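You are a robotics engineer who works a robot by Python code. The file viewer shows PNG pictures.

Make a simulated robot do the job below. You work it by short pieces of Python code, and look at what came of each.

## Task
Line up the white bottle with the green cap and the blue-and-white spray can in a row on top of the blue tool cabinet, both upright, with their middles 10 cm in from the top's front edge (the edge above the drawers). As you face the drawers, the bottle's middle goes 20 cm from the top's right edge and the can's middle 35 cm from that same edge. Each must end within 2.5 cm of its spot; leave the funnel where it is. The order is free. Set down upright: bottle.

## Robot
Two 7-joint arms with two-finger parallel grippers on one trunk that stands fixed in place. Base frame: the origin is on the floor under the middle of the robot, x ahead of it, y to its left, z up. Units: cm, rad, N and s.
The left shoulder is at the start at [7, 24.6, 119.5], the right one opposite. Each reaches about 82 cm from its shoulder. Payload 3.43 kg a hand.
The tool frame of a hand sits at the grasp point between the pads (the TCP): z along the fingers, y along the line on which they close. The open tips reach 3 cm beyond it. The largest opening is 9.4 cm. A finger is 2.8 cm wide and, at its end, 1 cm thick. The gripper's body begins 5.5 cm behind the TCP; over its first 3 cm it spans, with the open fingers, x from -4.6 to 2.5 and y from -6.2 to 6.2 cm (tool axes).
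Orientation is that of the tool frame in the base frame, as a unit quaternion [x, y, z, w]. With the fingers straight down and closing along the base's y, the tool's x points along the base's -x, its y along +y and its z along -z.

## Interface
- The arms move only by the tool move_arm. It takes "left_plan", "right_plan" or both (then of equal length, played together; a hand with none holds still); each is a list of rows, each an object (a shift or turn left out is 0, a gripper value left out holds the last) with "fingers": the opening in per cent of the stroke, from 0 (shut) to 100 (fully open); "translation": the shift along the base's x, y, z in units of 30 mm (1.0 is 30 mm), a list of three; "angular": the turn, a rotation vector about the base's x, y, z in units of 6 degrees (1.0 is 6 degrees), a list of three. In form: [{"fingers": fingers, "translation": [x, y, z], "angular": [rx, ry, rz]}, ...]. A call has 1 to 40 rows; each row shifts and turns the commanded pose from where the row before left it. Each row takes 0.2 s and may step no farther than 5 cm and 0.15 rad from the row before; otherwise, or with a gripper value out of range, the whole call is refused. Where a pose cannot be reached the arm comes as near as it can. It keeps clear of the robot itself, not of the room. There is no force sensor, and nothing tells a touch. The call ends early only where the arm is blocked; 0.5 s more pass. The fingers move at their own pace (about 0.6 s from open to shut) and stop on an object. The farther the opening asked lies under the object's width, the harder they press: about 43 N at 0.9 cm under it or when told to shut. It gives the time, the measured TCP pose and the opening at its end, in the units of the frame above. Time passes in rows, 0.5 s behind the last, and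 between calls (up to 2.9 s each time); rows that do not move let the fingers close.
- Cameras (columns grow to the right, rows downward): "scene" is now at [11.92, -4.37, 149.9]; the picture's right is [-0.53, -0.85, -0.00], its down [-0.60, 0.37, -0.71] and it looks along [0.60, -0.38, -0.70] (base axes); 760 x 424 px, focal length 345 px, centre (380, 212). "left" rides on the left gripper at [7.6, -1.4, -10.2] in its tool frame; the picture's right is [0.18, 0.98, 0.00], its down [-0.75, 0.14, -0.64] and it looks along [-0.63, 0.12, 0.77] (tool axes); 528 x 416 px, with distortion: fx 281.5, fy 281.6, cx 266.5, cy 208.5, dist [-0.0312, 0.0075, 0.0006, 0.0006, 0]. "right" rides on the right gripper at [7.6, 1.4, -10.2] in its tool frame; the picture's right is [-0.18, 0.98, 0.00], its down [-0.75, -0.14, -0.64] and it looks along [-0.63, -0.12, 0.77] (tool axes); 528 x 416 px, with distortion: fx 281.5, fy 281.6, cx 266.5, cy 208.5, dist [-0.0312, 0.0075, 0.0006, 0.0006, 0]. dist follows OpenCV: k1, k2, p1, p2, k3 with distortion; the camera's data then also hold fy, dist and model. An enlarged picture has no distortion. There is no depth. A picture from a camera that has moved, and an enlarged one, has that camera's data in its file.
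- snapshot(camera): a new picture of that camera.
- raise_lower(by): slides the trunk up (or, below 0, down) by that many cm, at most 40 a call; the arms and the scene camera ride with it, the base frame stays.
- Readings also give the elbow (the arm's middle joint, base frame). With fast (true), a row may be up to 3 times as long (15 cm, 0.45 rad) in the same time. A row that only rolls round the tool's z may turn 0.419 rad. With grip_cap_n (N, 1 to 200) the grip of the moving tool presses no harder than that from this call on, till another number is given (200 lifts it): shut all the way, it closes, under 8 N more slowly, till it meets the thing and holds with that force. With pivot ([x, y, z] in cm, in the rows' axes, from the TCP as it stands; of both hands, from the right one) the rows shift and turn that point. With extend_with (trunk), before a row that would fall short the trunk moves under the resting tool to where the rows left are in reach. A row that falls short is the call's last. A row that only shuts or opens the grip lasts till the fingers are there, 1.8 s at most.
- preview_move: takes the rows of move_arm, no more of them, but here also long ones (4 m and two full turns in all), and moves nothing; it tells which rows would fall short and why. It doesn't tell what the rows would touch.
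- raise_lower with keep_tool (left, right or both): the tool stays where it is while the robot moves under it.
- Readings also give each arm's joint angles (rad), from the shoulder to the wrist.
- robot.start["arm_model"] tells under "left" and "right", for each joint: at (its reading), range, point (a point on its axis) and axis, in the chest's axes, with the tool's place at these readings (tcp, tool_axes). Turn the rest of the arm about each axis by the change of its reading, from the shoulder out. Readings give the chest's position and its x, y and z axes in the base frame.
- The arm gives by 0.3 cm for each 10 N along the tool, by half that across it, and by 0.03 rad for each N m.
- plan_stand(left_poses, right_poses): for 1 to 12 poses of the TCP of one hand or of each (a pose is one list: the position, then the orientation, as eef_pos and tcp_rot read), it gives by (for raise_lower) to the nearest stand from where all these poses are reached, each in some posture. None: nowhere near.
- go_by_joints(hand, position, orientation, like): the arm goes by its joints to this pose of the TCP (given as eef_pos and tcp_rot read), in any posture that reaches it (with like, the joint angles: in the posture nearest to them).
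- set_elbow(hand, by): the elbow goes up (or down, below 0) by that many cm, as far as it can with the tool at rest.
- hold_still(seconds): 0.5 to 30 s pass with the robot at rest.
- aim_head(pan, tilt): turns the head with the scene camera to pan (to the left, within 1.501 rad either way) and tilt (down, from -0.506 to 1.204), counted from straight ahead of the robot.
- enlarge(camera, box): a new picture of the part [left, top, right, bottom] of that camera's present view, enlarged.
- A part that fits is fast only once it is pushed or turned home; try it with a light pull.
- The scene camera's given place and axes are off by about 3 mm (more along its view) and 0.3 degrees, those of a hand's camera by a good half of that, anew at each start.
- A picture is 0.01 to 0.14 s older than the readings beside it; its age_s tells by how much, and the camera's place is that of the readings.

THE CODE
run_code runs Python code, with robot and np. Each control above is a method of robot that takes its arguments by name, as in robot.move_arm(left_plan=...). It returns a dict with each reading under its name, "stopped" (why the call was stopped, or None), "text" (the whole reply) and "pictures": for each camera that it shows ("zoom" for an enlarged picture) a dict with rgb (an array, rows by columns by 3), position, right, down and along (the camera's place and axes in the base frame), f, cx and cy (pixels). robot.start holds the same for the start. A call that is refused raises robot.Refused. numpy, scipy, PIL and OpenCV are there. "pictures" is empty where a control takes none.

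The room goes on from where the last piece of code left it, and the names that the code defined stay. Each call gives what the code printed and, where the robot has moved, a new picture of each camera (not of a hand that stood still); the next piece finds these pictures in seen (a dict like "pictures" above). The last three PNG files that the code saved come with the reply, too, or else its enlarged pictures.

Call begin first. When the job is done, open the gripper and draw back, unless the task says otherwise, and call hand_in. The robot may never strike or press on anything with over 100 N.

Request:
begin()

```text
The code runs in /workdir/runs/start0.
clock: 0.0
left_eef_pos: [41.83, -6.58, 124.67]
left_tcp_rot: [0.0, 1.0, 0.0, 0.0]
left_finger_gap: 9.39
left_joint angles: [2.7, -0.093, 0.918, 1.34, 0.248, -1.756, 1.463]
left_elbow: [20.7, 19.62, 144.62]
right_eef_pos: [36.21, -46.23, 119.63]
right_tcp_rot: [0.0, 1.0, 0.0, -0.001]
right_finger_gap: 9.38
right_joint angles: [2.957, -0.155, -0.784, 1.909, 0.67, -1.442, -0.442]
right_elbow: [14.18, -22.32, 147.42]
trunk travel left (down, up): [-77.5, 6.5]
chest position: [0.05, 0.13, 119.5]
chest axes: [[1.0, -0.0002, -0.0001], [0.0002, 1.0, 0.0001], [0.0001, -0.0001, 1.0]]
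head pan, tilt: [-0.562, 0.78]
at 0 s; pictures: scene, right, left
```

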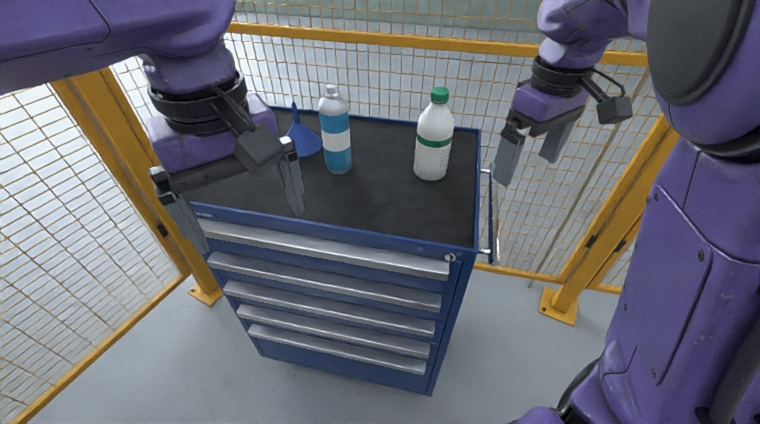

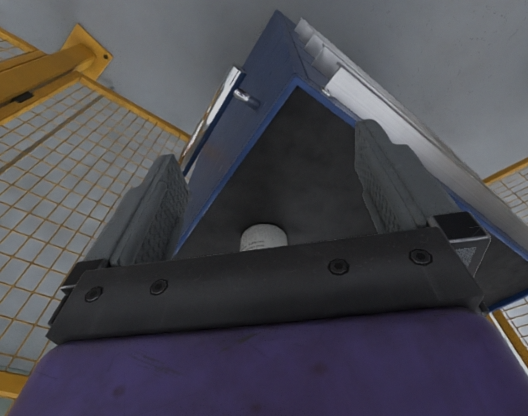

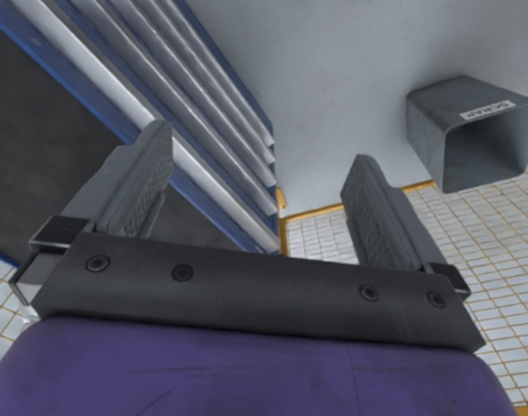

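```python
print(robot.start.keys())
for k,v in robot.start.items():
    if k not in('pictures','text'): print(k,v)
for k,p in robot.start['pictures'].items():
    print(k,{a:(b if a!='rgb' else b.shape) for a,b in p.items()})
r=robot.enlarge(camera='scene',box=[260,60,520,290])
print(r['text'])
print({a:(b if a!='rgb' else b.shape) for a,b in r['pictures']['zoom'].items()})
```

```text
dict_keys(['stopped', 'text', 'clock', 'left_eef_pos', 'left_tcp_rot', 'left_finger_gap', 'left_joint angles', 'left_elbow', 'right_eef_pos', 'right_tcp_rot', 'right_finger_gap', 'right_joint angles', 'right_elbow', 'trunk travel left (down, up)', 'chest position', 'chest axes', 'head pan, tilt', 'pictures', 'arm_model'])
stopped None
clock 0.0
left_eef_pos [41.83, -6.58, 124.67]
left_tcp_rot [0.0, 1.0, 0.0, 0.0]
left_finger_gap 9.39
left_joint angles [2.7, -0.093, 0.918, 1.34, 0.248, -1.756, 1.463]
left_elbow [20.7, 19.62, 144.62]
right_eef_pos [36.21, -46.23, 119.63]
right_tcp_rot [0.0, 1.0, 0.0, -0.001]
right_finger_gap 9.38
right_joint angles [2.957, -0.155, -0.784, 1.909, 0.67, -1.442, -0.442]
right_elbow [14.18, -22.32, 147.42]
trunk travel left (down, up) [-77.5, 6.5]
chest position [0.05, 0.13, 119.5]
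chest axes [[1.0, -0.0002, -0.0001], [0.0002, 1.0, 0.0001], [0.0001, -0.0001, 1.0]]
head pan, tilt [-0.562, 0.78]
arm_model {'left': {'at': [2.69985, -0.09215, 0.91735, 1.34041, 0.24731, -1.75598, 1.46259], 'range': [[-1.15192, 2.96706], [-0.40143, 2.56563], [-2.56563, 2.56563], [0.03491, 2.51327], [-2.86234, 2.86234], [-2.86234, 2.86234], [-3.00197, 3.00197]], 'point': [[6.99, 17.72, 0.01], [6.99, 24.64, 0.0], [10.68, 23.85, 7.82], [20.85, 19.64, 25.1], [28.17, 11.44, 26.73], [41.85, -6.54, 24.19], [41.86, -6.54, 18.69]], 'axis': [[0.0, -1.0, 0.0001], [-0.9041, 0.0001, 0.4274], [-0.4256, 0.0919, -0.9002], [0.7418, 0.6053, -0.2888], [-0.6018, 0.7908, 0.1116], [-0.861, -0.0933, 0.4999], [-0.0003, 0.0004, 1.0]], 'slides': [False, False, False, False, False, False, False], 'tcp': [41.86, -6.55, 5.19], 'tool_axes': [[-1.0, 0.0001, -0.0003], [0.0001, 1.0, -0.0004], [0.0003, -0.0004, -1.0]]}, 'right': {'at': [2.95606, -0.15533, -0.78295, 1.91009, 0.67108, -1.44234, -0.44227], 'range': [[-1.15192, 2.96706], [-0.40143, 2.56563], [-2.56563, 2.56563], [0.03491, 2.51327], [-2.86234, 2.86234], [-2.86234, 2.86234], [-3.00197, 3.00197]], 'point': [[6.99, -17.69, 0.01], [6.99, -24.61, 0.01], [8.57, -23.27, 8.45], [14.39, -22.2, 28.06], [22.19, -30.04, 27.05], [36.18, -46.15, 19.2], [36.19, -46.16, 13.7]], 'axis': [[0.0, -1.0, 0.0001], [0.9829, 0.0, -0.1844], [0.1821, 0.1548, 0.971], [0.6731, 0.7003, -0.2379], [0.6153, -0.7087, -0.3453], [-0.3697, -0.783, -0.5002], [0.001, -0.0004, -1.0]], 'slides': [False, False, False, False, False, False, False], 'tcp': [36.2, -46.16, 0.2], 'tool_axes': [[-1.0, -0.0005, -0.001], [-0.0005, 1.0, -0.0004], [0.001, -0.0004, -1.0]]}}
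scene {'position': array([ 11.92,  -4.37, 149.9 ]), 'right': array([-5.324e-01, -8.465e-01, -1.000e-04]), 'down': array([-0.5951,  0.3743, -0.7111]), 'along': array([ 0.602 , -0.3786, -0.7031]), 'f': 344.7, 'cx': 380.0, 'cy': 212.0, 'age_s': 0.042, 'rgb': (424, 760, 3)}
right {'position': array([ 28.75, -44.66, 129.86]), 'right': array([ 1.834e-01,  9.831e-01, -8.000e-04]), 'down': array([ 0.7533, -0.14  ,  0.6426]), 'along': array([ 0.6316, -0.1184, -0.7662]), 'f': 281.5, 'cx': 266.5, 'cy': 208.5, 'fy': 281.6, 'dist': array([-0.0312,  0.0075,  0.0006,  0.0006,  0.    ]), 'model': 'radial', 'age_s': 0.021, 'rgb': (416, 528, 3)}
left {'position': array([ 34.06,  -8.29, 135.02]), 'right': array([-0.1831,  0.9831, -0.    ]), 'down': array([0.7537, 0.1404, 0.6421]), 'along': array([ 0.6313,  0.1176, -0.7666]), 'f': 281.5, 'cx': 266.5, 'cy': 208.5, 'fy': 281.6, 'dist': array([-0.0312,  0.0075,  0.0006,  0.0006,  0.    ]), 'model': 'radial', 'age_s': 0.033, 'rgb': (416, 528, 3)}
1.84 times; it has an f, cx and cy of its own
{'position': array([ 11.92,  -4.37, 149.9 ]), 'right': array([-5.324e-01, -8.465e-01, -1.000e-04]), 'down': array([-0.5951,  0.3743, -0.7111]), 'along': array([ 0.602 , -0.3786, -0.7031]), 'f': 635.5, 'cx': 361.6, 'cy': 280.2, 'age_s': 0.042, 'rgb': (424, 760, 3)}
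at 0 s; pictures: 002_zoom.png
```

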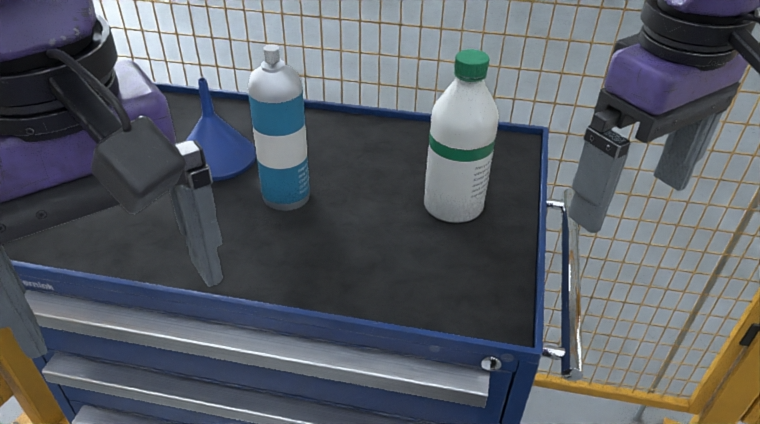

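```python
import cv2
from PIL import Image
from scipy.spatial.transform import Rotation as R
np.set_printoptions(precision=2,suppress=True,linewidth=150)
def ray(p,u,v):
    if 'dist' in p and p.get('dist') is not None:
        K=np.array([[p['f'],0,p['cx']],[0,p.get('fy',p['f']),p['cy']],[0,0,1.]])
        x,y=cv2.undistortPoints(np.array([[[u,v]]],float),K,np.array(p['dist'],float))[0,0]
    else:
        x=(u-p['cx'])/p['f'];y=(v-p['cy'])/p.get('fy',p['f'])
    d=np.array(p['along'])+x*np.array(p['right'])+y*np.array(p['down'])
    return np.array(p['position'],float),d/np.linalg.norm(d)
def onz(p,u,v,z):
    o,d=ray(p,u,v);return o+d*(z-o[2])/d[2]
def proj(p,X):
    X=np.atleast_2d(X)-p['position']
    c=np.stack([X@p['right'],X@p['down'],X@p['along']],1)
    x=c[:,0]/c[:,2];y=c[:,1]/c[:,2]
    if p.get('dist') is not None:
        k1,k2,p1,p2,k3=p['dist'];r2=x*x+y*y;f=1+k1*r2+k2*r2**2+k3*r2**3
        x,y=x*f+2*p1*x*y+p2*(r2+2*x*x),y*f+p1*(r2+2*y*y)+2*p2*x*y
    return np.stack([p['cx']+p['f']*x,p['cy']+p.get('fy',p['f'])*y],1)
def tri(rays):
    A=np.zeros((3,3));b=np.zeros(3)
    for o,d in rays:
        M=np.eye(3)-np.outer(d,d);A+=M;b+=M@o
    X=np.linalg.solve(A,b)
    return X,[float(np.linalg.norm(np.cross(X-o,d))) for o,d in rays]
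def save(p,name,s=1):
    im=Image.fromarray(p['rgb'] if isinstance(p,dict) else p)
    if s!=1: im=im.resize((int(im.width*s),int(im.height*s)),Image.LANCZOS)
    im.save(name)
S0=robot.start['pictures']
z1=robot.enlarge(camera='scene',box=[420,200,540,280])['pictures']['zoom']
z2=robot.enlarge(camera='right',box=[220,40,360,150])['pictures']['zoom']
z3=robot.enlarge(camera='scene',box=[280,70,500,195])['pictures']['zoom']
```

```text
at 0 s; pictures: 003_zoom.png, 004_zoom.png, 005_zoom.png
```

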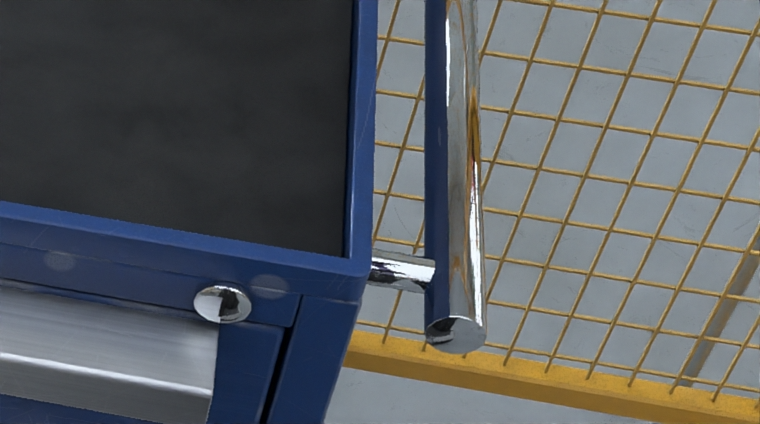

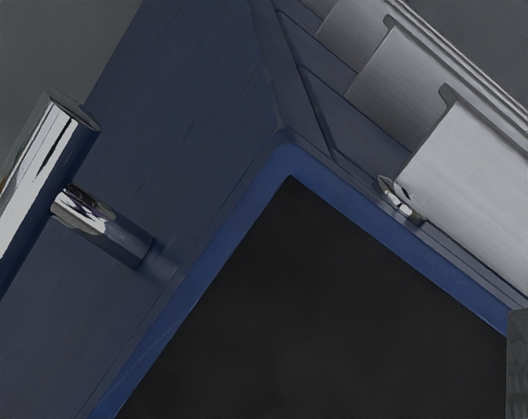

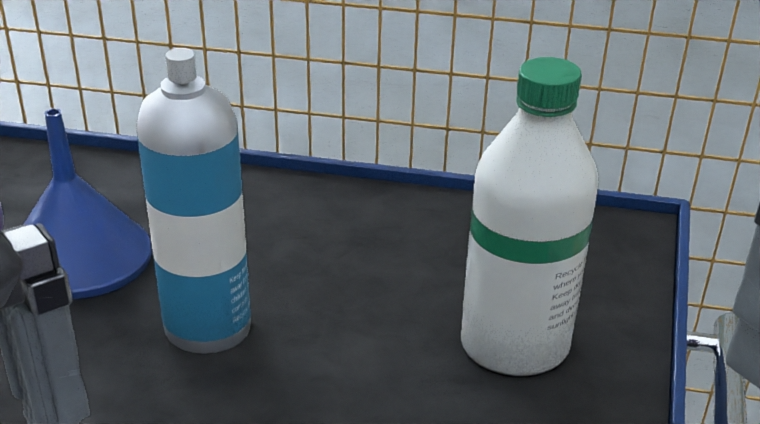

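```python
print(tri([ray(z1,350,259),ray(z2,291,175)]))
print(tri([ray(z1,368,275),ray(z2,286,140)]))
print(tri([ray(z1,222,303),ray(z2,402,200)]))
print(tri([ray(z1,456,335),ray(z2,73,108)]))
for z in (90,95,100):
    print(z,[onz(S0['scene'],*uv,z) for uv in [(476,250),(480,130),(210,206),(360,117),(430,172),(338,166)]])
```

```text
(array([ 38.67, -43.06,  97.02]), [0.1000394869631919, 0.10003948696319297])
(array([ 37.71, -43.09,  97.03]), [0.061507445974118356, 0.061507445974120716])
(array([ 41.  , -39.42,  94.29]), [0.052316225839727636, 0.05231622583973855])
(array([ 37.54, -50.13,  88.59]), [0.07112275896786492, 0.07112275896787683])
90 [array([ 41.67, -48.29,  90.  ]), array([ 78.01, -84.38,  90.  ]), array([87.8 , -1.56, 90.  ]), array([106.05, -55.47,  90.  ]), array([ 69.24, -56.96,  90.  ]), array([ 85.42, -36.42,  90.  ])]
95 [array([ 39.18, -44.63,  95.  ]), array([ 72.49, -77.7 ,  95.  ]), array([81.47, -1.8 , 95.  ]), array([ 98.19, -51.21,  95.  ]), array([ 64.45, -52.57,  95.  ]), array([ 79.29, -33.74,  95.  ])]
100 [array([ 36.7 , -40.96, 100.  ]), array([ 66.97, -71.02, 100.  ]), array([ 75.13,  -2.03, 100.  ]), array([ 90.34, -46.94, 100.  ]), array([ 59.67, -48.18, 100.  ]), array([ 73.15, -31.07, 100.  ])]
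at 0 s; pictures: none, as the robot has not moved
```

```python
r=robot.aim_head(pan=0.35,tilt=0.6); A1=r['pictures']['scene']; save(A1,'a1.png')
r=robot.aim_head(pan=-1.3,tilt=0.6); A2=r['pictures']['scene']; save(A2,'a2.png')
r=robot.aim_head(pan=-0.6,tilt=0.7)
print(r['text'])
for uv in [(205,295),(558,305),(20,420),(480,268)]: print(onz(S0['scene'],*uv,0))
```

```text
Traceback (most recent call last):
  File "code4", line 1, in <module>
    r=robot.aim_head(pan=0.35,tilt=0.6); A1=r['pictures']['scene']; save(A1,'a1.png')
                                            ~~~~~~~~~~~~~^^^^^^^^^
KeyError: 'scene'
at 2 s; pictures: scene
```

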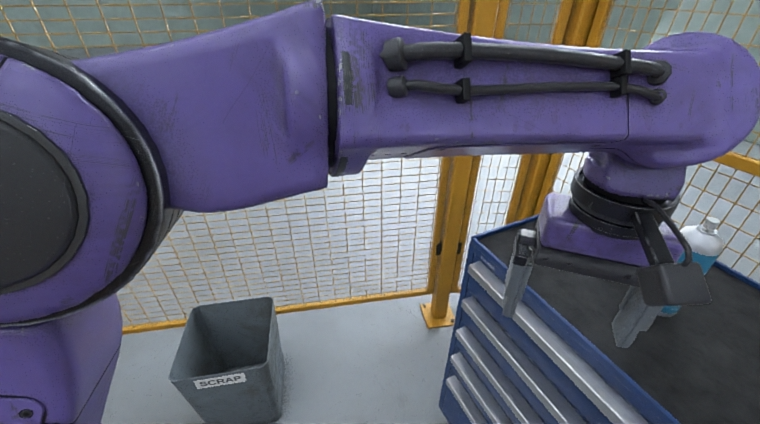

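```python
A1=seen['scene']
for uv in [(437,315),(125,330),(425,295)]: print(onz(A1,*uv,0))
for uv in [(205,295),(558,305),(20,420),(480,268)]: print(onz(S0['scene'],*uv,0))
print(onz(A1,470,237,97))
robot.aim_head(pan=-1.3,tilt=0.6); A2=robot.snapshot(camera='scene')['pictures']['scene']; save(A2,'a2.png')
robot.aim_head(pan=-0.55,tilt=0.7)
def rows(dp,drot=(0,0,0),step=3.0,astep=0.1,fingers=None,n=None):
    dp=np.array(dp,float);drot=np.array(drot,float)
    if n is None: n=int(max(1,np.ceil(np.linalg.norm(dp)/step),np.ceil(np.linalg.norm(drot)/astep)))
    out=[]
    for i in range(n):
        d={'translation':(dp/n/3).tolist(),'angular':(drot/n/np.radians(6)).tolist()}
        if fingers is not None:d['fingers']=fingers
        out.append(d)
    return out
pl=rows([0,30,0])
print(robot.preview_move(left_plan=pl)['text'])
r=robot.move_arm(left_plan=pl);print(r['text'])
```

```text
[138.83  16.2    0.  ]
[ 73.75 165.97   0.  ]
[150.42  25.74   0.  ]
[136.91  19.85   0.  ]
[  39.81 -124.08    0.  ]
[117.71  92.47   0.  ]
[  76.17 -107.53    0.  ]
[85.22  5.18 97.  ]
every row is in reach
clock: 7.8
left_eef_pos: [41.81, 23.54, 124.66]
left_tcp_rot: [0.0, 1.0, -0.001, 0.0]
left_finger_gap: 9.39
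left_joint angles: [2.737, 0.864, 0.894, 1.852, -0.138, -2.086, 1.489]
left_elbow: [16.92, 45.27, 137.68]
right_eef_pos: [36.22, -46.21, 119.62]
right_tcp_rot: [0.0, 1.0, 0.0, -0.001]
right_finger_gap: 9.38
right_joint angles: [2.955, -0.154, -0.784, 1.909, 0.67, -1.442, -0.442]
right_elbow: [14.18, -22.32, 147.42]
left joints allow a turn about the tool's z of: [5.236, -1.745]
trunk travel left (down, up): [-77.5, 6.5]
chest position: [0.05, 0.16, 119.5]
chest axes: [[1.0, 0.0, -0.0001], [0.0, 1.0, -0.0001], [0.0001, 0.0001, 1.0]]
head pan, tilt: [-0.55, 0.7]
at 8 s; pictures: scene, left, a2.png
```

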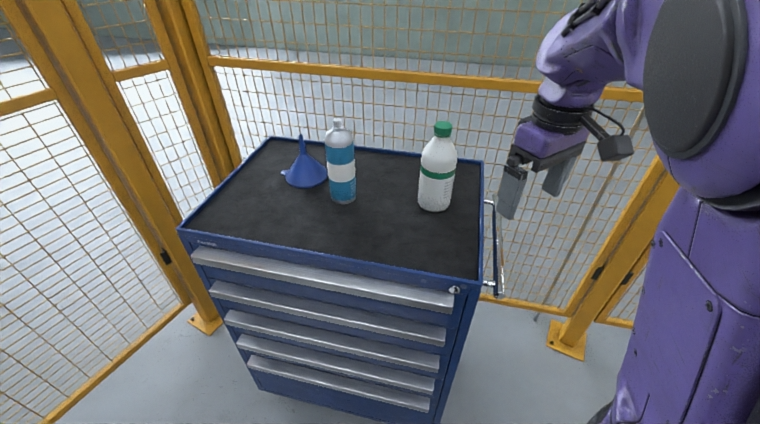

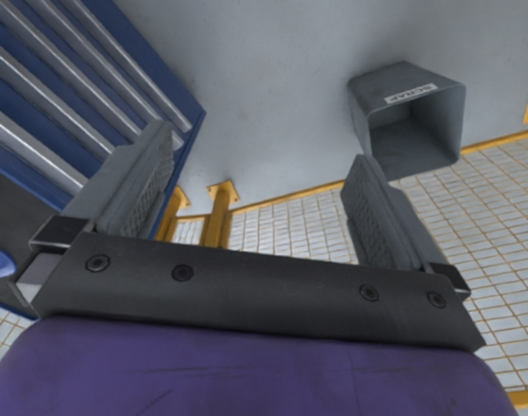

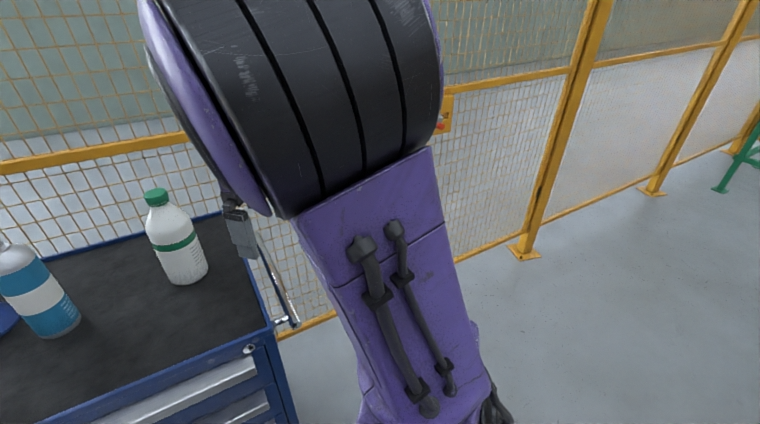

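```python
B=seen['scene']
b1=robot.enlarge(camera='scene',box=[165,110,505,300])['pictures']['zoom']
b2=robot.enlarge(camera='scene',box=[270,110,470,222])['pictures']['zoom']
b3=robot.enlarge(camera='scene',box=[165,200,275,262])['pictures']['zoom']
```

```text
at 8 s; pictures: 014_zoom.png, 015_zoom.png, 016_zoom.png
```

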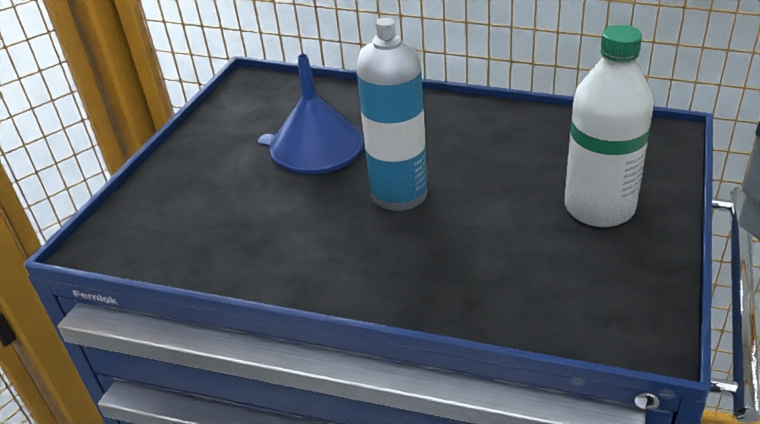

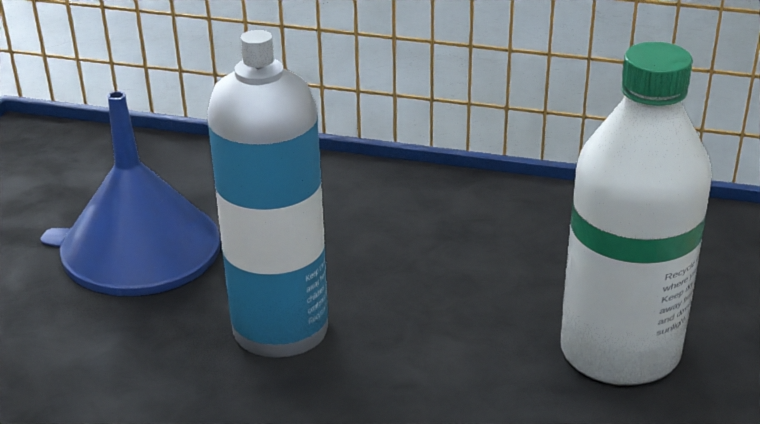

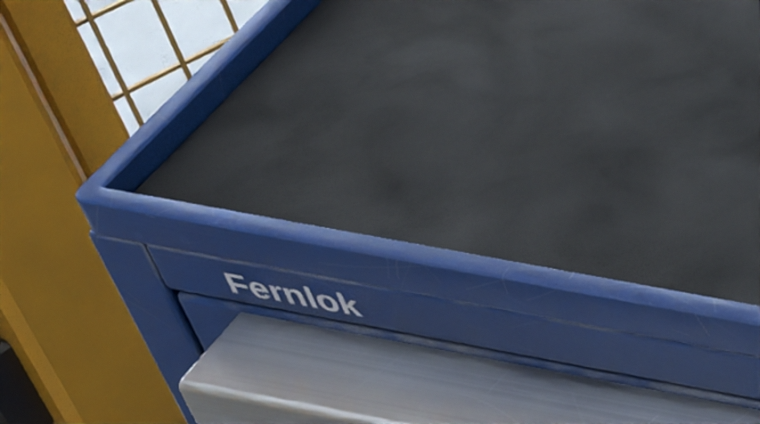

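```python
zr=97.0
FR=onz(b1,710,390,zr);FL=onz(b1,25,264,zr);BR=onz(b1,713,114,zr);BL=onz(b1,234,57,zr)
print(FR,FL,BR,BL,onz(b3,76,195,zr))
for a,b in [(FR,FL),(BR,BL),(FR,BR),(FL,BL)]:
    d=b-a;print(np.linalg.norm(d),np.degrees(np.arctan2(d[1],d[0])))
# floor of tray: left rim inner wall: top inner edge vs bottom inner edge
pt=onz(b3,102,187,zr);pt2=onz(b3,300,0,zr)
for z in (96.5,96,95.5,95): 
    q=onz(b3,136,190,z);q2=onz(b3,320,2,z)
    d=(pt2-pt)/np.linalg.norm(pt2-pt)
    print(z,np.cross(d,q-pt)[2],np.cross(d,q2-pt)[2])
```

```text
[ 37.54 -43.14  97.  ] [85.82  5.17 97.  ] [ 70.25 -75.6   97.  ] [118.37 -27.01  97.  ] [85.79  5.26 97.  ]
68.30026221553217 45.0160478944764
68.39384625475186 45.278026383518984
46.08430010165681 -44.783201702048224
45.77200180193508 -44.66558051357405
96.5 -0.653130616562075 -0.2340326522444922
96 -0.1076861013098348 0.31528809279241354
95.5 0.43775841394241577 0.8646088378293193
95 0.9832029291946559 1.413929582866225
at 8 s; pictures: none, as the robot has not moved
```

```python
z0=96.1
th=np.radians(45.1);U=np.array([np.cos(th),np.sin(th),0]);W=np.array([np.sin(th),-np.cos(th),0]);Z=np.array([0,0,1.])
C0=np.array([37.6,-43.1,0])
def uw(X): return np.array([(X-C0)@U,(X-C0)@W])
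def XY(u,w,z=0): return C0+u*U+w*W+z*Z
def cyl(p,L,Rr,front,top,z0=z0):
    az=lambda uv:np.arctan2(*ray(p,*uv)[1][[1,0]])
    a1,a2=az(L),az(Rr);am=(a1+a2)/2;h=abs(a1-a2)/2
    F=onz(p,*front,z0);o=np.array(p['position'])
    df=np.linalg.norm((F-o)[:2]);D=df/(1-np.sin(h));r=D*np.sin(h)
    c=o+D*np.array([np.cos(am),np.sin(am),0]);c[2]=z0
    _,d=ray(p,*top);zt=o[2]+d[2]*D/np.linalg.norm(d[:2])
    return c,r,zt-z0,np.degrees(az(top)-am)*np.pi/180*D
cb=cyl(b2,(566,280),(696,280),(620,385),(657,56));cc=cyl(b2,(222,240),(324,230),(282,358),(257,35))
print(cb,uw(cb[0]));print(cc,uw(cc[0]))
def circ(c,r,z): 
    t=np.linspace(0,2*np.pi,60);return np.stack([c[0]+r*np.cos(t),c[1]+r*np.sin(t),0*t+z],1)
def draw(p,curves,name,s=2):
    im=cv2.resize(p['rgb'],None,fx=s,fy=s,interpolation=cv2.INTER_CUBIC).copy()
    for cu in curves:
        q=(proj(p,cu)+0.5)*s-0.5
        cv2.polylines(im,[np.round(q*16).astype(np.int32)],False,(255,0,0),1,cv2.LINE_AA,4)
    Image.fromarray(im).save(name)
draw(b2,[circ(cb[0],cb[1],z0+h) for h in (0,5,10,15)]+[circ(cc[0],cc[1],z0+h) for h in (0,5,10,15)]+[circ(cb[0],1.8,z0+cb[2]),circ(cc[0],0.9,z0+cc[2])],'o.png')
print(XY(20,10),XY(35,10), uw(onz(b2,140,245,z0)))
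```

```text
(array([ 63.78, -52.  ,  96.1 ]), np.float64(4.104608026584194), np.float64(20.99701448128684), np.float64(0.11248077708065513)) [12.18 24.82]
(array([ 77.51, -33.37,  96.1 ]), np.float64(3.2909510832446256), np.float64(21.341466619664686), np.float64(-0.04916636479575452)) [35.06 21.4 ]
[ 58.8  -35.99   0.  ] [ 69.39 -25.37   0.  ] [48.38 28.58]
at 8 s; pictures: o.png
```

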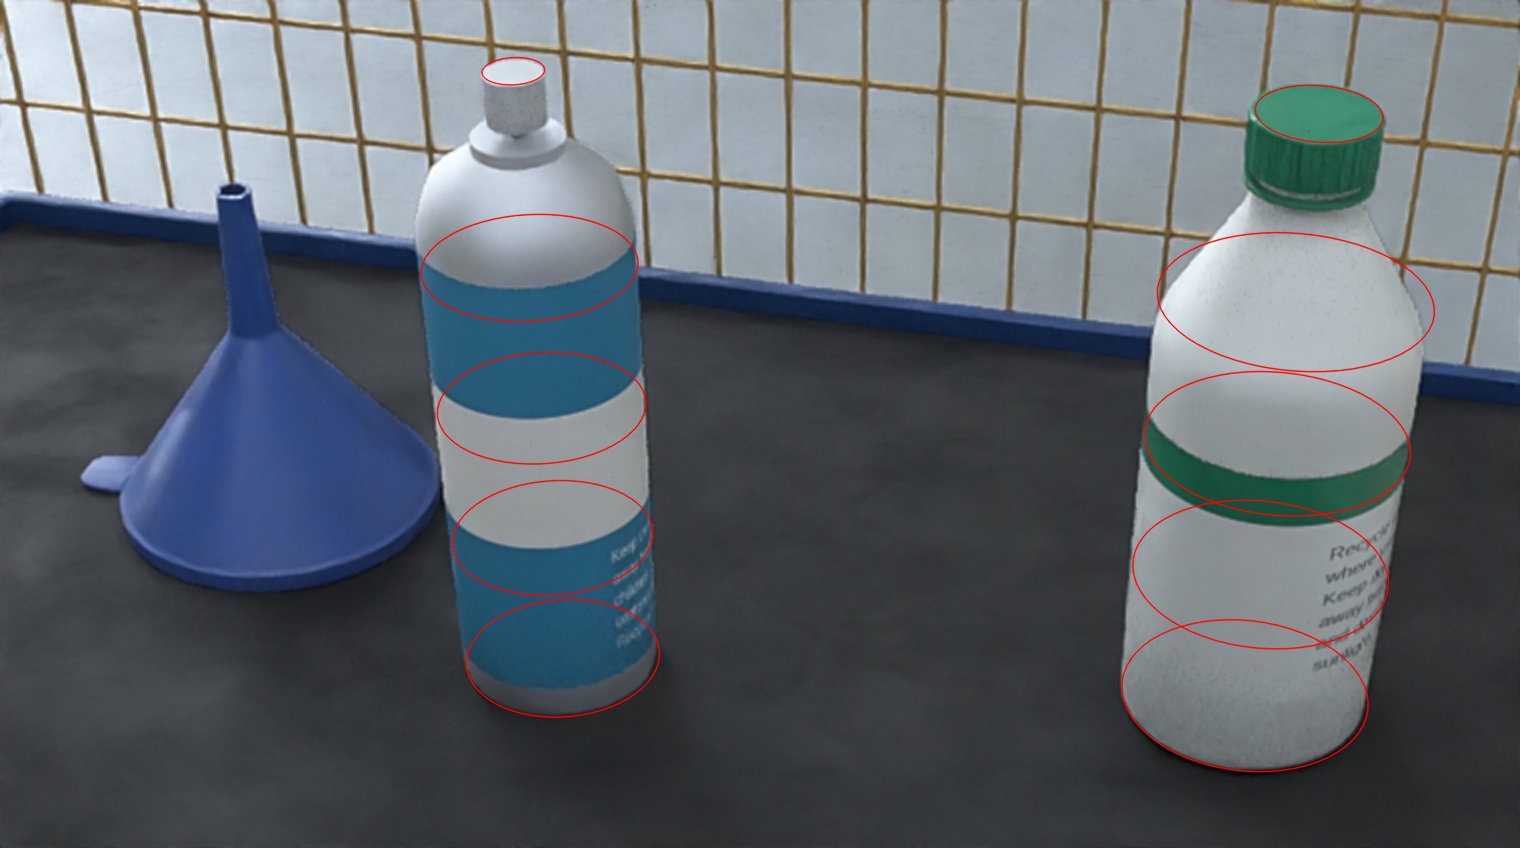

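```python
from scipy.optimize import least_squares
M=robot.start['arm_model']['right']
def fk(q,chest=np.array([0.05,0.13,119.5])):
    Rm=np.eye(3);t=np.zeros(3);pts=[]
    for i in range(7):
        p=np.array(M['point'][i]);a=np.array(M['axis'][i]);a=a/np.linalg.norm(a)
        pts.append(Rm@p+t+chest)
        Ri=R.from_rotvec(a*(q[i]-M['at'][i])).as_matrix()
        t=t+Rm@(p-Ri@p);Rm=Rm@Ri
    return Rm@np.array(M['tcp'])+t+chest,Rm@np.array(M['tool_axes']).T,np.array(pts)
def ori(az,pitch):
    az=np.radians(az);pt=np.radians(pitch)
    z=np.array([np.cos(az)*np.cos(pt),np.sin(az)*np.cos(pt),-np.sin(pt)])
    x=np.array([np.cos(az)*np.sin(pt),np.sin(az)*np.sin(pt),np.cos(pt)])
    return R.from_matrix(np.stack([x,np.cross(z,x),z],1))
lo,hi=np.array(M['range']).T
def ik(P,O,q0,chest=np.array([0.05,0.13,119.5])):
    def f(q):
        p,Rm,_=fk(q,chest);return np.r_[p-P,30*(R.from_matrix(Rm)*O.inv()).as_rotvec(),0.02*(q-q0)]
    s=least_squares(f,np.clip(q0,lo+.01,hi-.01),bounds=(lo,hi));return s.x,np.linalg.norm(s.fun[:6])
rng=np.random.default_rng(0)
for name,P,O in [('pre can',np.array([60,-25.2,113.]),ori(-25,15)),('can',np.array([77.5,-33.4,108.]),ori(-25,15)),('bottle',np.array([63.8,-52,106.5]),ori(-35,15))]:
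    print(name)
    for k in range(12):
        q,e=ik(P,O,rng.uniform(lo,hi))
        if e<0.1: print(q,'elbow',fk(q)[2][3],'margin',np.minimum(q-lo,hi-q).min().round(2))
    print(robot.plan_stand(right_poses=[list(P)+list(O.as_quat())])['text'])
```

```text
pre can
[ 0.64  0.57  2.57  2.07 -0.86  1.87  0.35] elbow [ 24.04 -38.85 100.75] margin 0.0
[ 1.38  0.94  1.73  2.07 -2.36 -1.91 -1.01] elbow [ 26.14 -46.21 116.32] margin 0.44
[ 1.39  0.94  1.72  2.07 -0.45  1.91  0.9 ] elbow [ 26.16 -46.22 116.47] margin 0.44
[ 1.41  0.95  1.7   2.07 -0.44  1.91  0.91] elbow [ 26.17 -46.24 116.76] margin 0.44
[ 0.64  0.57  2.57  2.07 -0.86  1.87  0.35] elbow [ 24.04 -38.85 100.75] margin 0.0
[ 2.4   0.6   0.6   2.07 -2.07 -1.55 -0.54] elbow [ 25.7  -39.45 136.09] margin 0.44
[-0.98  2.34 -2.26  2.07 -2.14 -1.71 -0.68] elbow [ 26.24 -43.64 130.08] margin 0.17
[2.44 0.54 0.55 2.07 0.2  1.51 1.76] elbow [ 25.51 -38.12 137.4 ] margin 0.44
by: 0.0
can
[ 1.39  0.69  1.66  1.24 -0.17  1.16  1.16] elbow [ 30.94 -40.61 115.53] margin 0.91
[ 2.11 -0.1  -0.16  1.24 -2.14 -0.57 -0.33] elbow [ 33.33 -22.1  131.78] margin 0.3
[ 2.11 -0.06 -0.11  1.24 -2.15 -0.6  -0.37] elbow [ 33.32 -23.1  131.94] margin 0.34
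[ 2.07 -0.25 -0.37  1.24  0.76  0.44  2.76] elbow [ 33.26 -18.35 130.56] margin 0.15
[ 0.91 -0.4  -2.53  1.24 -0.98  0.66 -0.11] elbow [ 30.18 -14.74 104.78] margin 0.0
[ 0.9   0.43  2.57  1.24 -0.55  1.14  0.66] elbow [ 29.74 -35.14 104.73] margin 0.0
[ 1.58  0.68  1.36  1.24 -0.05  1.13  1.32] elbow [ 31.39 -40.43 119.14] margin 1.08
[ 1.07  0.59  2.21  1.24 -0.39  1.17  0.87] elbow [ 30.17 -38.61 108.9 ] margin 0.36
by: 0.0
bottle
[ 2.09 -0.23 -0.71  1.7  -2.78 -0.66  0.8 ] elbow [ 33.07 -19.77 131.66] margin 0.08
[ 1.04  1.28  1.97  1.7  -0.23  1.17  1.19] elbow [ 16.94 -51.49 115.04] margin 0.6
[ 1.81  1.27  1.07  1.7  -0.15  1.14  1.43] elbow [ 18.07 -51.39 120.69] margin 0.81
[ 0.69  1.21  2.4   1.7  -2.77 -1.18 -1.44] elbow [ 16.52 -50.82 111.52] margin 0.09
[ 1.12  1.29  1.87  1.7  -0.22  1.17  1.22] elbow [ 17.04 -51.55 115.67] margin 0.69
[ 1.12  1.29  1.88  1.7  -2.72 -1.17 -1.28] elbow [ 17.02 -51.55 115.66] margin 0.14
[ 2.36  0.95  0.26  1.7  -0.01  1.05  1.88] elbow [ 21.43 -47.54 129.92] margin 0.61
[ 1.29  1.3   1.68  1.7  -0.2   1.16  1.27] elbow [ 17.25 -51.61 116.88] margin 0.81
[-0.96  1.99 -2.57  1.7  -0.08  1.11  1.63] elbow [ 19.43 -50.21 125.17] margin 0.0
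by: 0.0
at 8 s; pictures: scene
```

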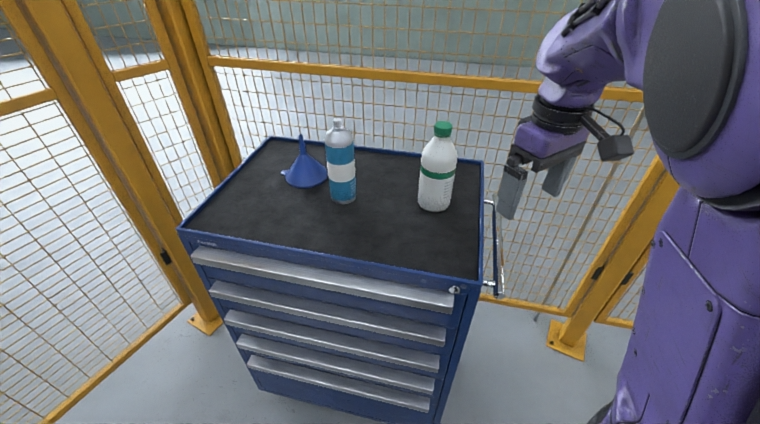

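```python
qc=np.array([2.955,-0.154,-0.784,1.909,0.67,-1.442,-0.442])
P1=np.array([54,-23,126.]);O1=ori(-22,15)
q1,e=ik(P1,O1,np.array([1.9,0.9,1.3,2.1,-0.3,1.9,1.2]));print(q1,e,fk(q1)[2][3])
for s in np.linspace(0,1,11):
    p,Rm,pts=fk(qc+(q1-qc)*s);print(round(s,1),p,uw(p),Rm[:,2],'elb',pts[3],'wr',pts[5])
```

```text
[ 2.09  0.97  1.41  2.23 -0.01  2.    0.88] 1.1165991470498616e-05 [ 23.52 -46.76 128.41]
0.0 [ 36.24 -46.1  119.68] [-3.08  1.15] [ 0. -0. -1.] elb [ 14.47 -22.11 147.56] wr [ 36.23 -46.08 138.68]
0.1 [ 43.01 -42.12 112.22] [4.51 3.14] [ 0.1   0.02 -1.  ] elb [ 17.27 -24.87 146.76] wr [ 41.18 -42.49 131.13]
0.2 [ 48.21 -36.14 106.07] [12.42  2.6 ] [ 0.22  0.08 -0.97] elb [ 19.78 -27.55 145.5 ] wr [ 44.01 -37.58 124.55]
0.3 [ 52.02 -28.95 102.2 ] [20.2   0.23] [ 0.36  0.16 -0.92] elb [ 21.94 -30.15 143.87] wr [ 45.09 -31.96 119.63]
0.4 [ 54.74 -21.66 101.16] [27.29 -2.99] [ 0.52  0.24 -0.82] elb [ 23.67 -32.68 141.95] wr [ 44.89 -26.27 116.73]
0.5 [ 56.65 -15.51 103.01] [32.99 -5.98] [ 0.67  0.3  -0.68] elb [ 24.95 -35.17 139.82] wr [ 43.92 -21.15 115.93]
0.6 [ 57.93 -11.63 107.21] [36.64 -7.81] [ 0.81  0.29 -0.52] elb [ 25.73 -37.61 137.55] wr [ 42.6  -17.11 117.01]
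0.7 [ 58.54 -10.73 112.74] [37.71 -8.02] [ 0.91  0.2  -0.36] elb [ 26.   -40.02 135.21] wr [ 41.21 -14.52 119.55]
0.8 [ 58.27 -12.85 118.37] [36.01 -6.71] [ 0.97  0.04 -0.25] elb [ 25.72 -42.37 132.86] wr [ 39.86 -13.54 123.05]
0.9 [ 56.81 -17.35 123.01] [31.8  -4.57] [ 0.96 -0.17 -0.21] elb [ 24.9  -44.63 130.57] wr [ 38.51 -14.15 126.99]
1.0 [ 54. -23. 126.] [25.81 -2.57] [ 0.9  -0.36 -0.26] elb [ 23.52 -46.76 128.41] wr [ 36.99 -16.12 130.92]
at 8 s; pictures: none, as the robot has not moved
```

```python
pl=rows([2,4,11])
print(robot.preview_move(right_plan=pl)['text'])
r=robot.move_arm(right_plan=pl);print(r['stopped'],r['right_eef_pos'],r['right_joint angles'])
P1=np.array([54,-23,130.]);O1=ori(-22,15)
q1,e=ik(P1,O1,np.array([2.1,0.9,1.3,2.1,-0.1,1.9,1.0]));print(q1,e,fk(q1)[2][3])
try:
    r=robot.go_by_joints(hand='right',position=P1.tolist(),orientation=O1.as_quat().tolist(),like=q1.tolist());print(r['text'])
except robot.Refused as ex: print('refused',ex)
```

```text
every row is in reach
None [38.28, -42.18, 130.72] [2.96, -0.272, -0.808, 1.648, 0.927, -1.899, -0.187]
[2.21 0.95 1.4  2.17 0.11 1.97 0.85] 6.80143608480228e-06 [ 22.84 -46.25 130.63]
clock: 14.4
left_eef_pos: [41.82, 23.53, 124.63]
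left_tcp_rot: [0.0, 1.0, 0.0, 0.0]
left_finger_gap: 9.39
left_joint angles: [2.737, 0.86, 0.894, 1.852, -0.138, -2.086, 1.489]
left_elbow: [16.92, 45.27, 137.68]
right_eef_pos: [54.03, -23.04, 130.01]
right_tcp_rot: [0.779, -0.152, 0.597, 0.115]
right_finger_gap: 9.38
right_joint angles: [2.281, 0.934, 1.326, 2.162, 0.162, 1.936, 0.895]
right_elbow: [22.32, -46.07, 131.55]
trunk travel left (down, up): [-77.5, 6.5]
chest position: [0.05, 0.16, 119.51]
chest axes: [[1.0, 0.0, -0.0001], [0.0, 1.0, -0.0001], [0.0001, 0.0001, 1.0]]
head pan, tilt: [-0.55, 0.7]
at 14 s; pictures: scene, right
```

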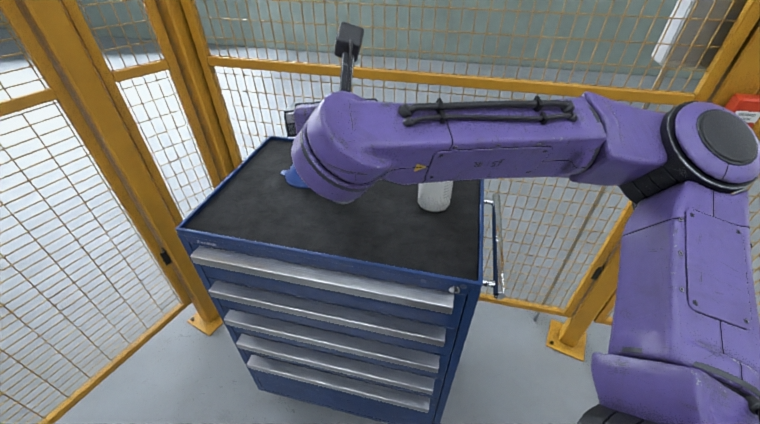

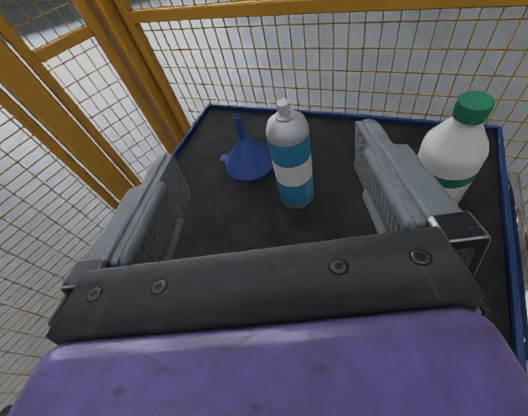

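```python
H=seen['right']
h1=robot.enlarge(camera='right',box=[205,85,365,215])['pictures']['zoom']
h2=robot.enlarge(camera='right',box=[400,80,528,200])['pictures']['zoom']
draw(h1,[circ(cc[0],cc[1],z0+h) for h in (0,5,10,15)]+[circ(cc[0],0.9,z0+cc[2]),np.array([BL,BR]),np.array([BL,FL])],'o1.png')
draw(h2,[circ(cb[0],cb[1],z0+h) for h in (0,5,10,13)]+[circ(cb[0],1.8,z0+cb[2]),np.array([BL,BR,FR])],'o2.png')
```

```text
at 14 s; pictures: o1.png, o2.png
```

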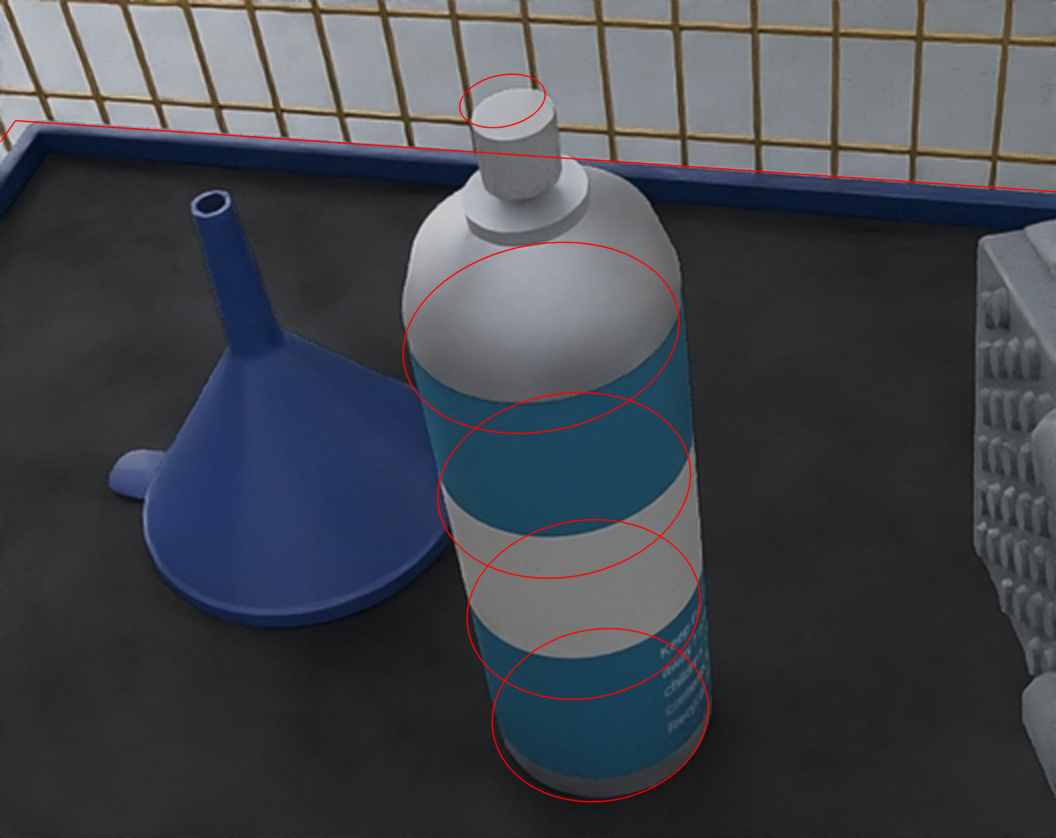

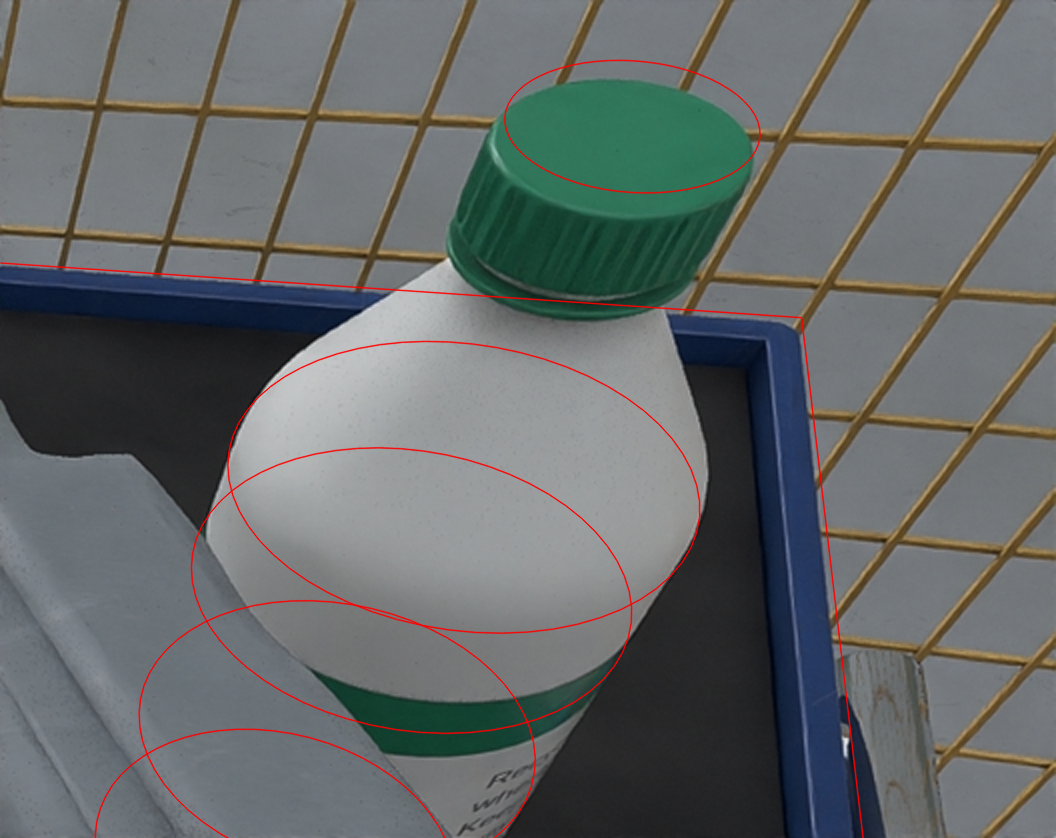

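```python
print('can top',tri([ray(b2,257,35),ray(h1,513/2,113/2)]))
print('cap top',tri([ray(b2,657,57),ray(h2,621/2,148/2)]))
print('BR',tri([ray(b1,713,114),ray(h2,797/2,326/2)]),'BL',tri([ray(b1,234,57),ray(h1,34/2,124/2)]))
print(cyl(h1,(447/2,500/2),(697/2,500/2),(600/2,797/2),(513/2,113/2)))
fun0=tri([ray(b2,117,95),ray(h1,211/2,204/2)]);print('funnel tip',fun0)
state=r
def goto(P,O=None,step=2.5,astep=0.08,fingers=None,preview=True,**kw):
    global state
    p=np.array(state['right_eef_pos']);o=R.from_quat(state['right_tcp_rot'])
    dr=(O*o.inv()).as_rotvec() if O is not None else np.zeros(3)
    pl=rows(np.array(P)-p,dr,step,astep,fingers)
    if preview:
        t=robot.preview_move(right_plan=pl)['text']
        if 'every row is in reach' not in t: raise RuntimeError(t)
    state=robot.move_arm(right_plan=pl,**kw)
    o=R.from_quat(state['right_tcp_rot'])
    print('stopped',state['stopped'],'pos',state['right_eef_pos'],'uw',uw(np.array(state['right_eef_pos'])),'err',np.array(state['right_eef_pos'])-P,'rot err',np.degrees((O*o.inv()).as_rotvec()) if O is not None else '', 'gap',state['right_finger_gap'],'elbow',state['right_elbow'],'q',state['right_joint angles'])
    return state
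can=np.array([77.45,-33.45,0]);Oc=ori(-25,15);ac=np.array([np.cos(np.radians(-25)),np.sin(np.radians(-25)),0])
goto(can-13*ac+Z*109,Oc)
```

```text
can top (array([ 76.17, -32.95, 118.06]), [0.10841192780704853, 0.10841192780704827])
cap top (array([ 63.28, -51.31, 117.33]), [0.11091236678745897, 0.11091236678744971])
BR (array([ 69.96, -75.16,  97.19]), [0.10931430920144833, 0.10931430920144536]) BL (array([120.24, -27.65,  95.7 ]), [0.3812244881193035, 0.38122448811930626])
(array([ 77.51, -33.59,  96.1 ]), np.float64(3.224460605485107), np.float64(20.91836807899257), np.float64(0.009124407982340531))
funnel tip (array([ 91.09, -29.04, 108.63]), [0.23137980377983342, 0.231379803779838])
stopped None pos [65.62, -27.98, 108.95] uw [30.49  9.17] err [-0.05 -0.02 -0.05] rot err [ 0.25  0.05 -0.07] gap 9.38 elbow [28.03, -44.78, 123.0] q [1.808, 0.848, 1.129, 1.847, -0.182, 1.581, 1.342]
at 17 s; pictures: scene, right
```

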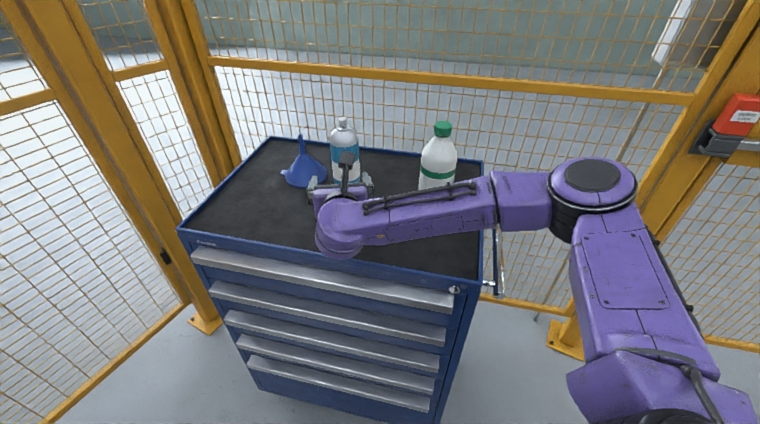

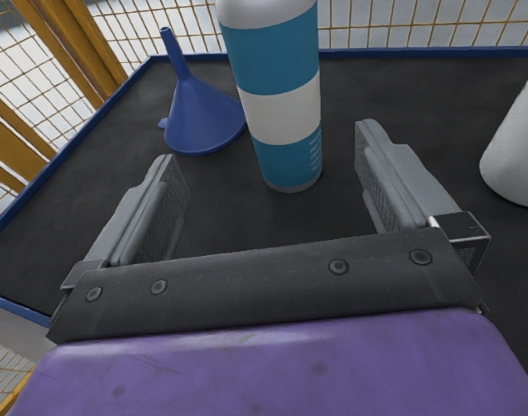

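```python
c1=robot.enlarge(camera='scene',box=[270,110,470,222])['pictures']['zoom']
draw(c1,[circ(cc[0],cc[1],z0+h) for h in (0,5,10,15)]+[circ(cc[0],0.9,z0+cc[2]),circ(cb[0],1.8,z0+cb[2])],'o1.png')
H=seen['right']
draw(H,[circ(can,3.25,z0+h) for h in (0,5,10,15)]+[circ(cb[0],cb[1],z0),np.array([FL,BL,BR])],'o2.png')
```

```text
at 18 s; pictures: o1.png, o2.png
```

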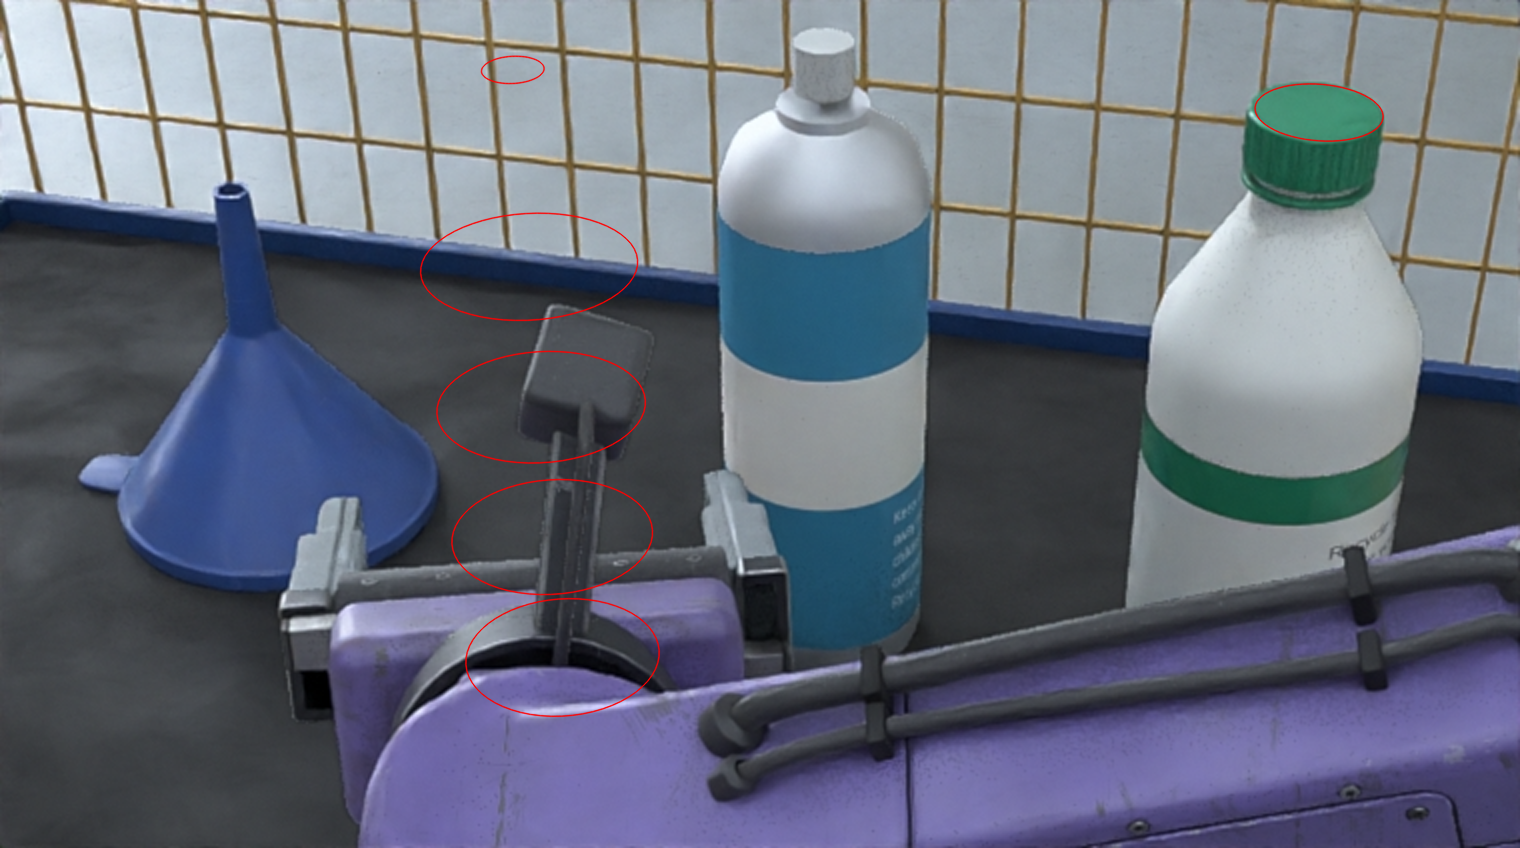

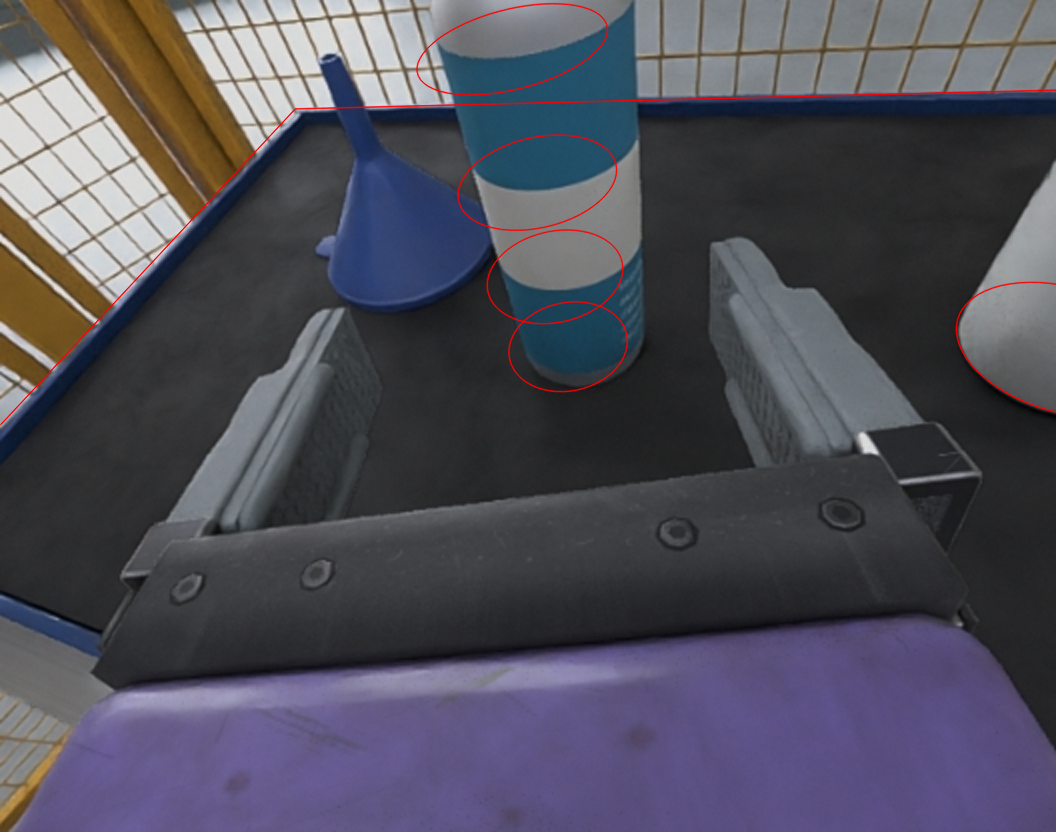

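```python
state=robot.hold_still(seconds=2)
d1=robot.enlarge(camera='scene',box=[270,110,470,222])['pictures']['zoom']
state=robot.hold_still(seconds=2)
d2=robot.enlarge(camera='scene',box=[270,110,470,222])['pictures']['zoom']
print(np.abs(d1['rgb'].astype(int)-d2['rgb']).mean(),np.abs(c1['rgb'].astype(int)-d2['rgb']).mean())
H=robot.snapshot(camera='right')['pictures']['right']
save(H,'h.png',2);save(d1,'d1.png');save(d2,'d2.png',2)
```

```text
1.2206347236014565 1.8520688513737174
at 22 s; pictures: scene, h.png, d1.png, d2.png
```

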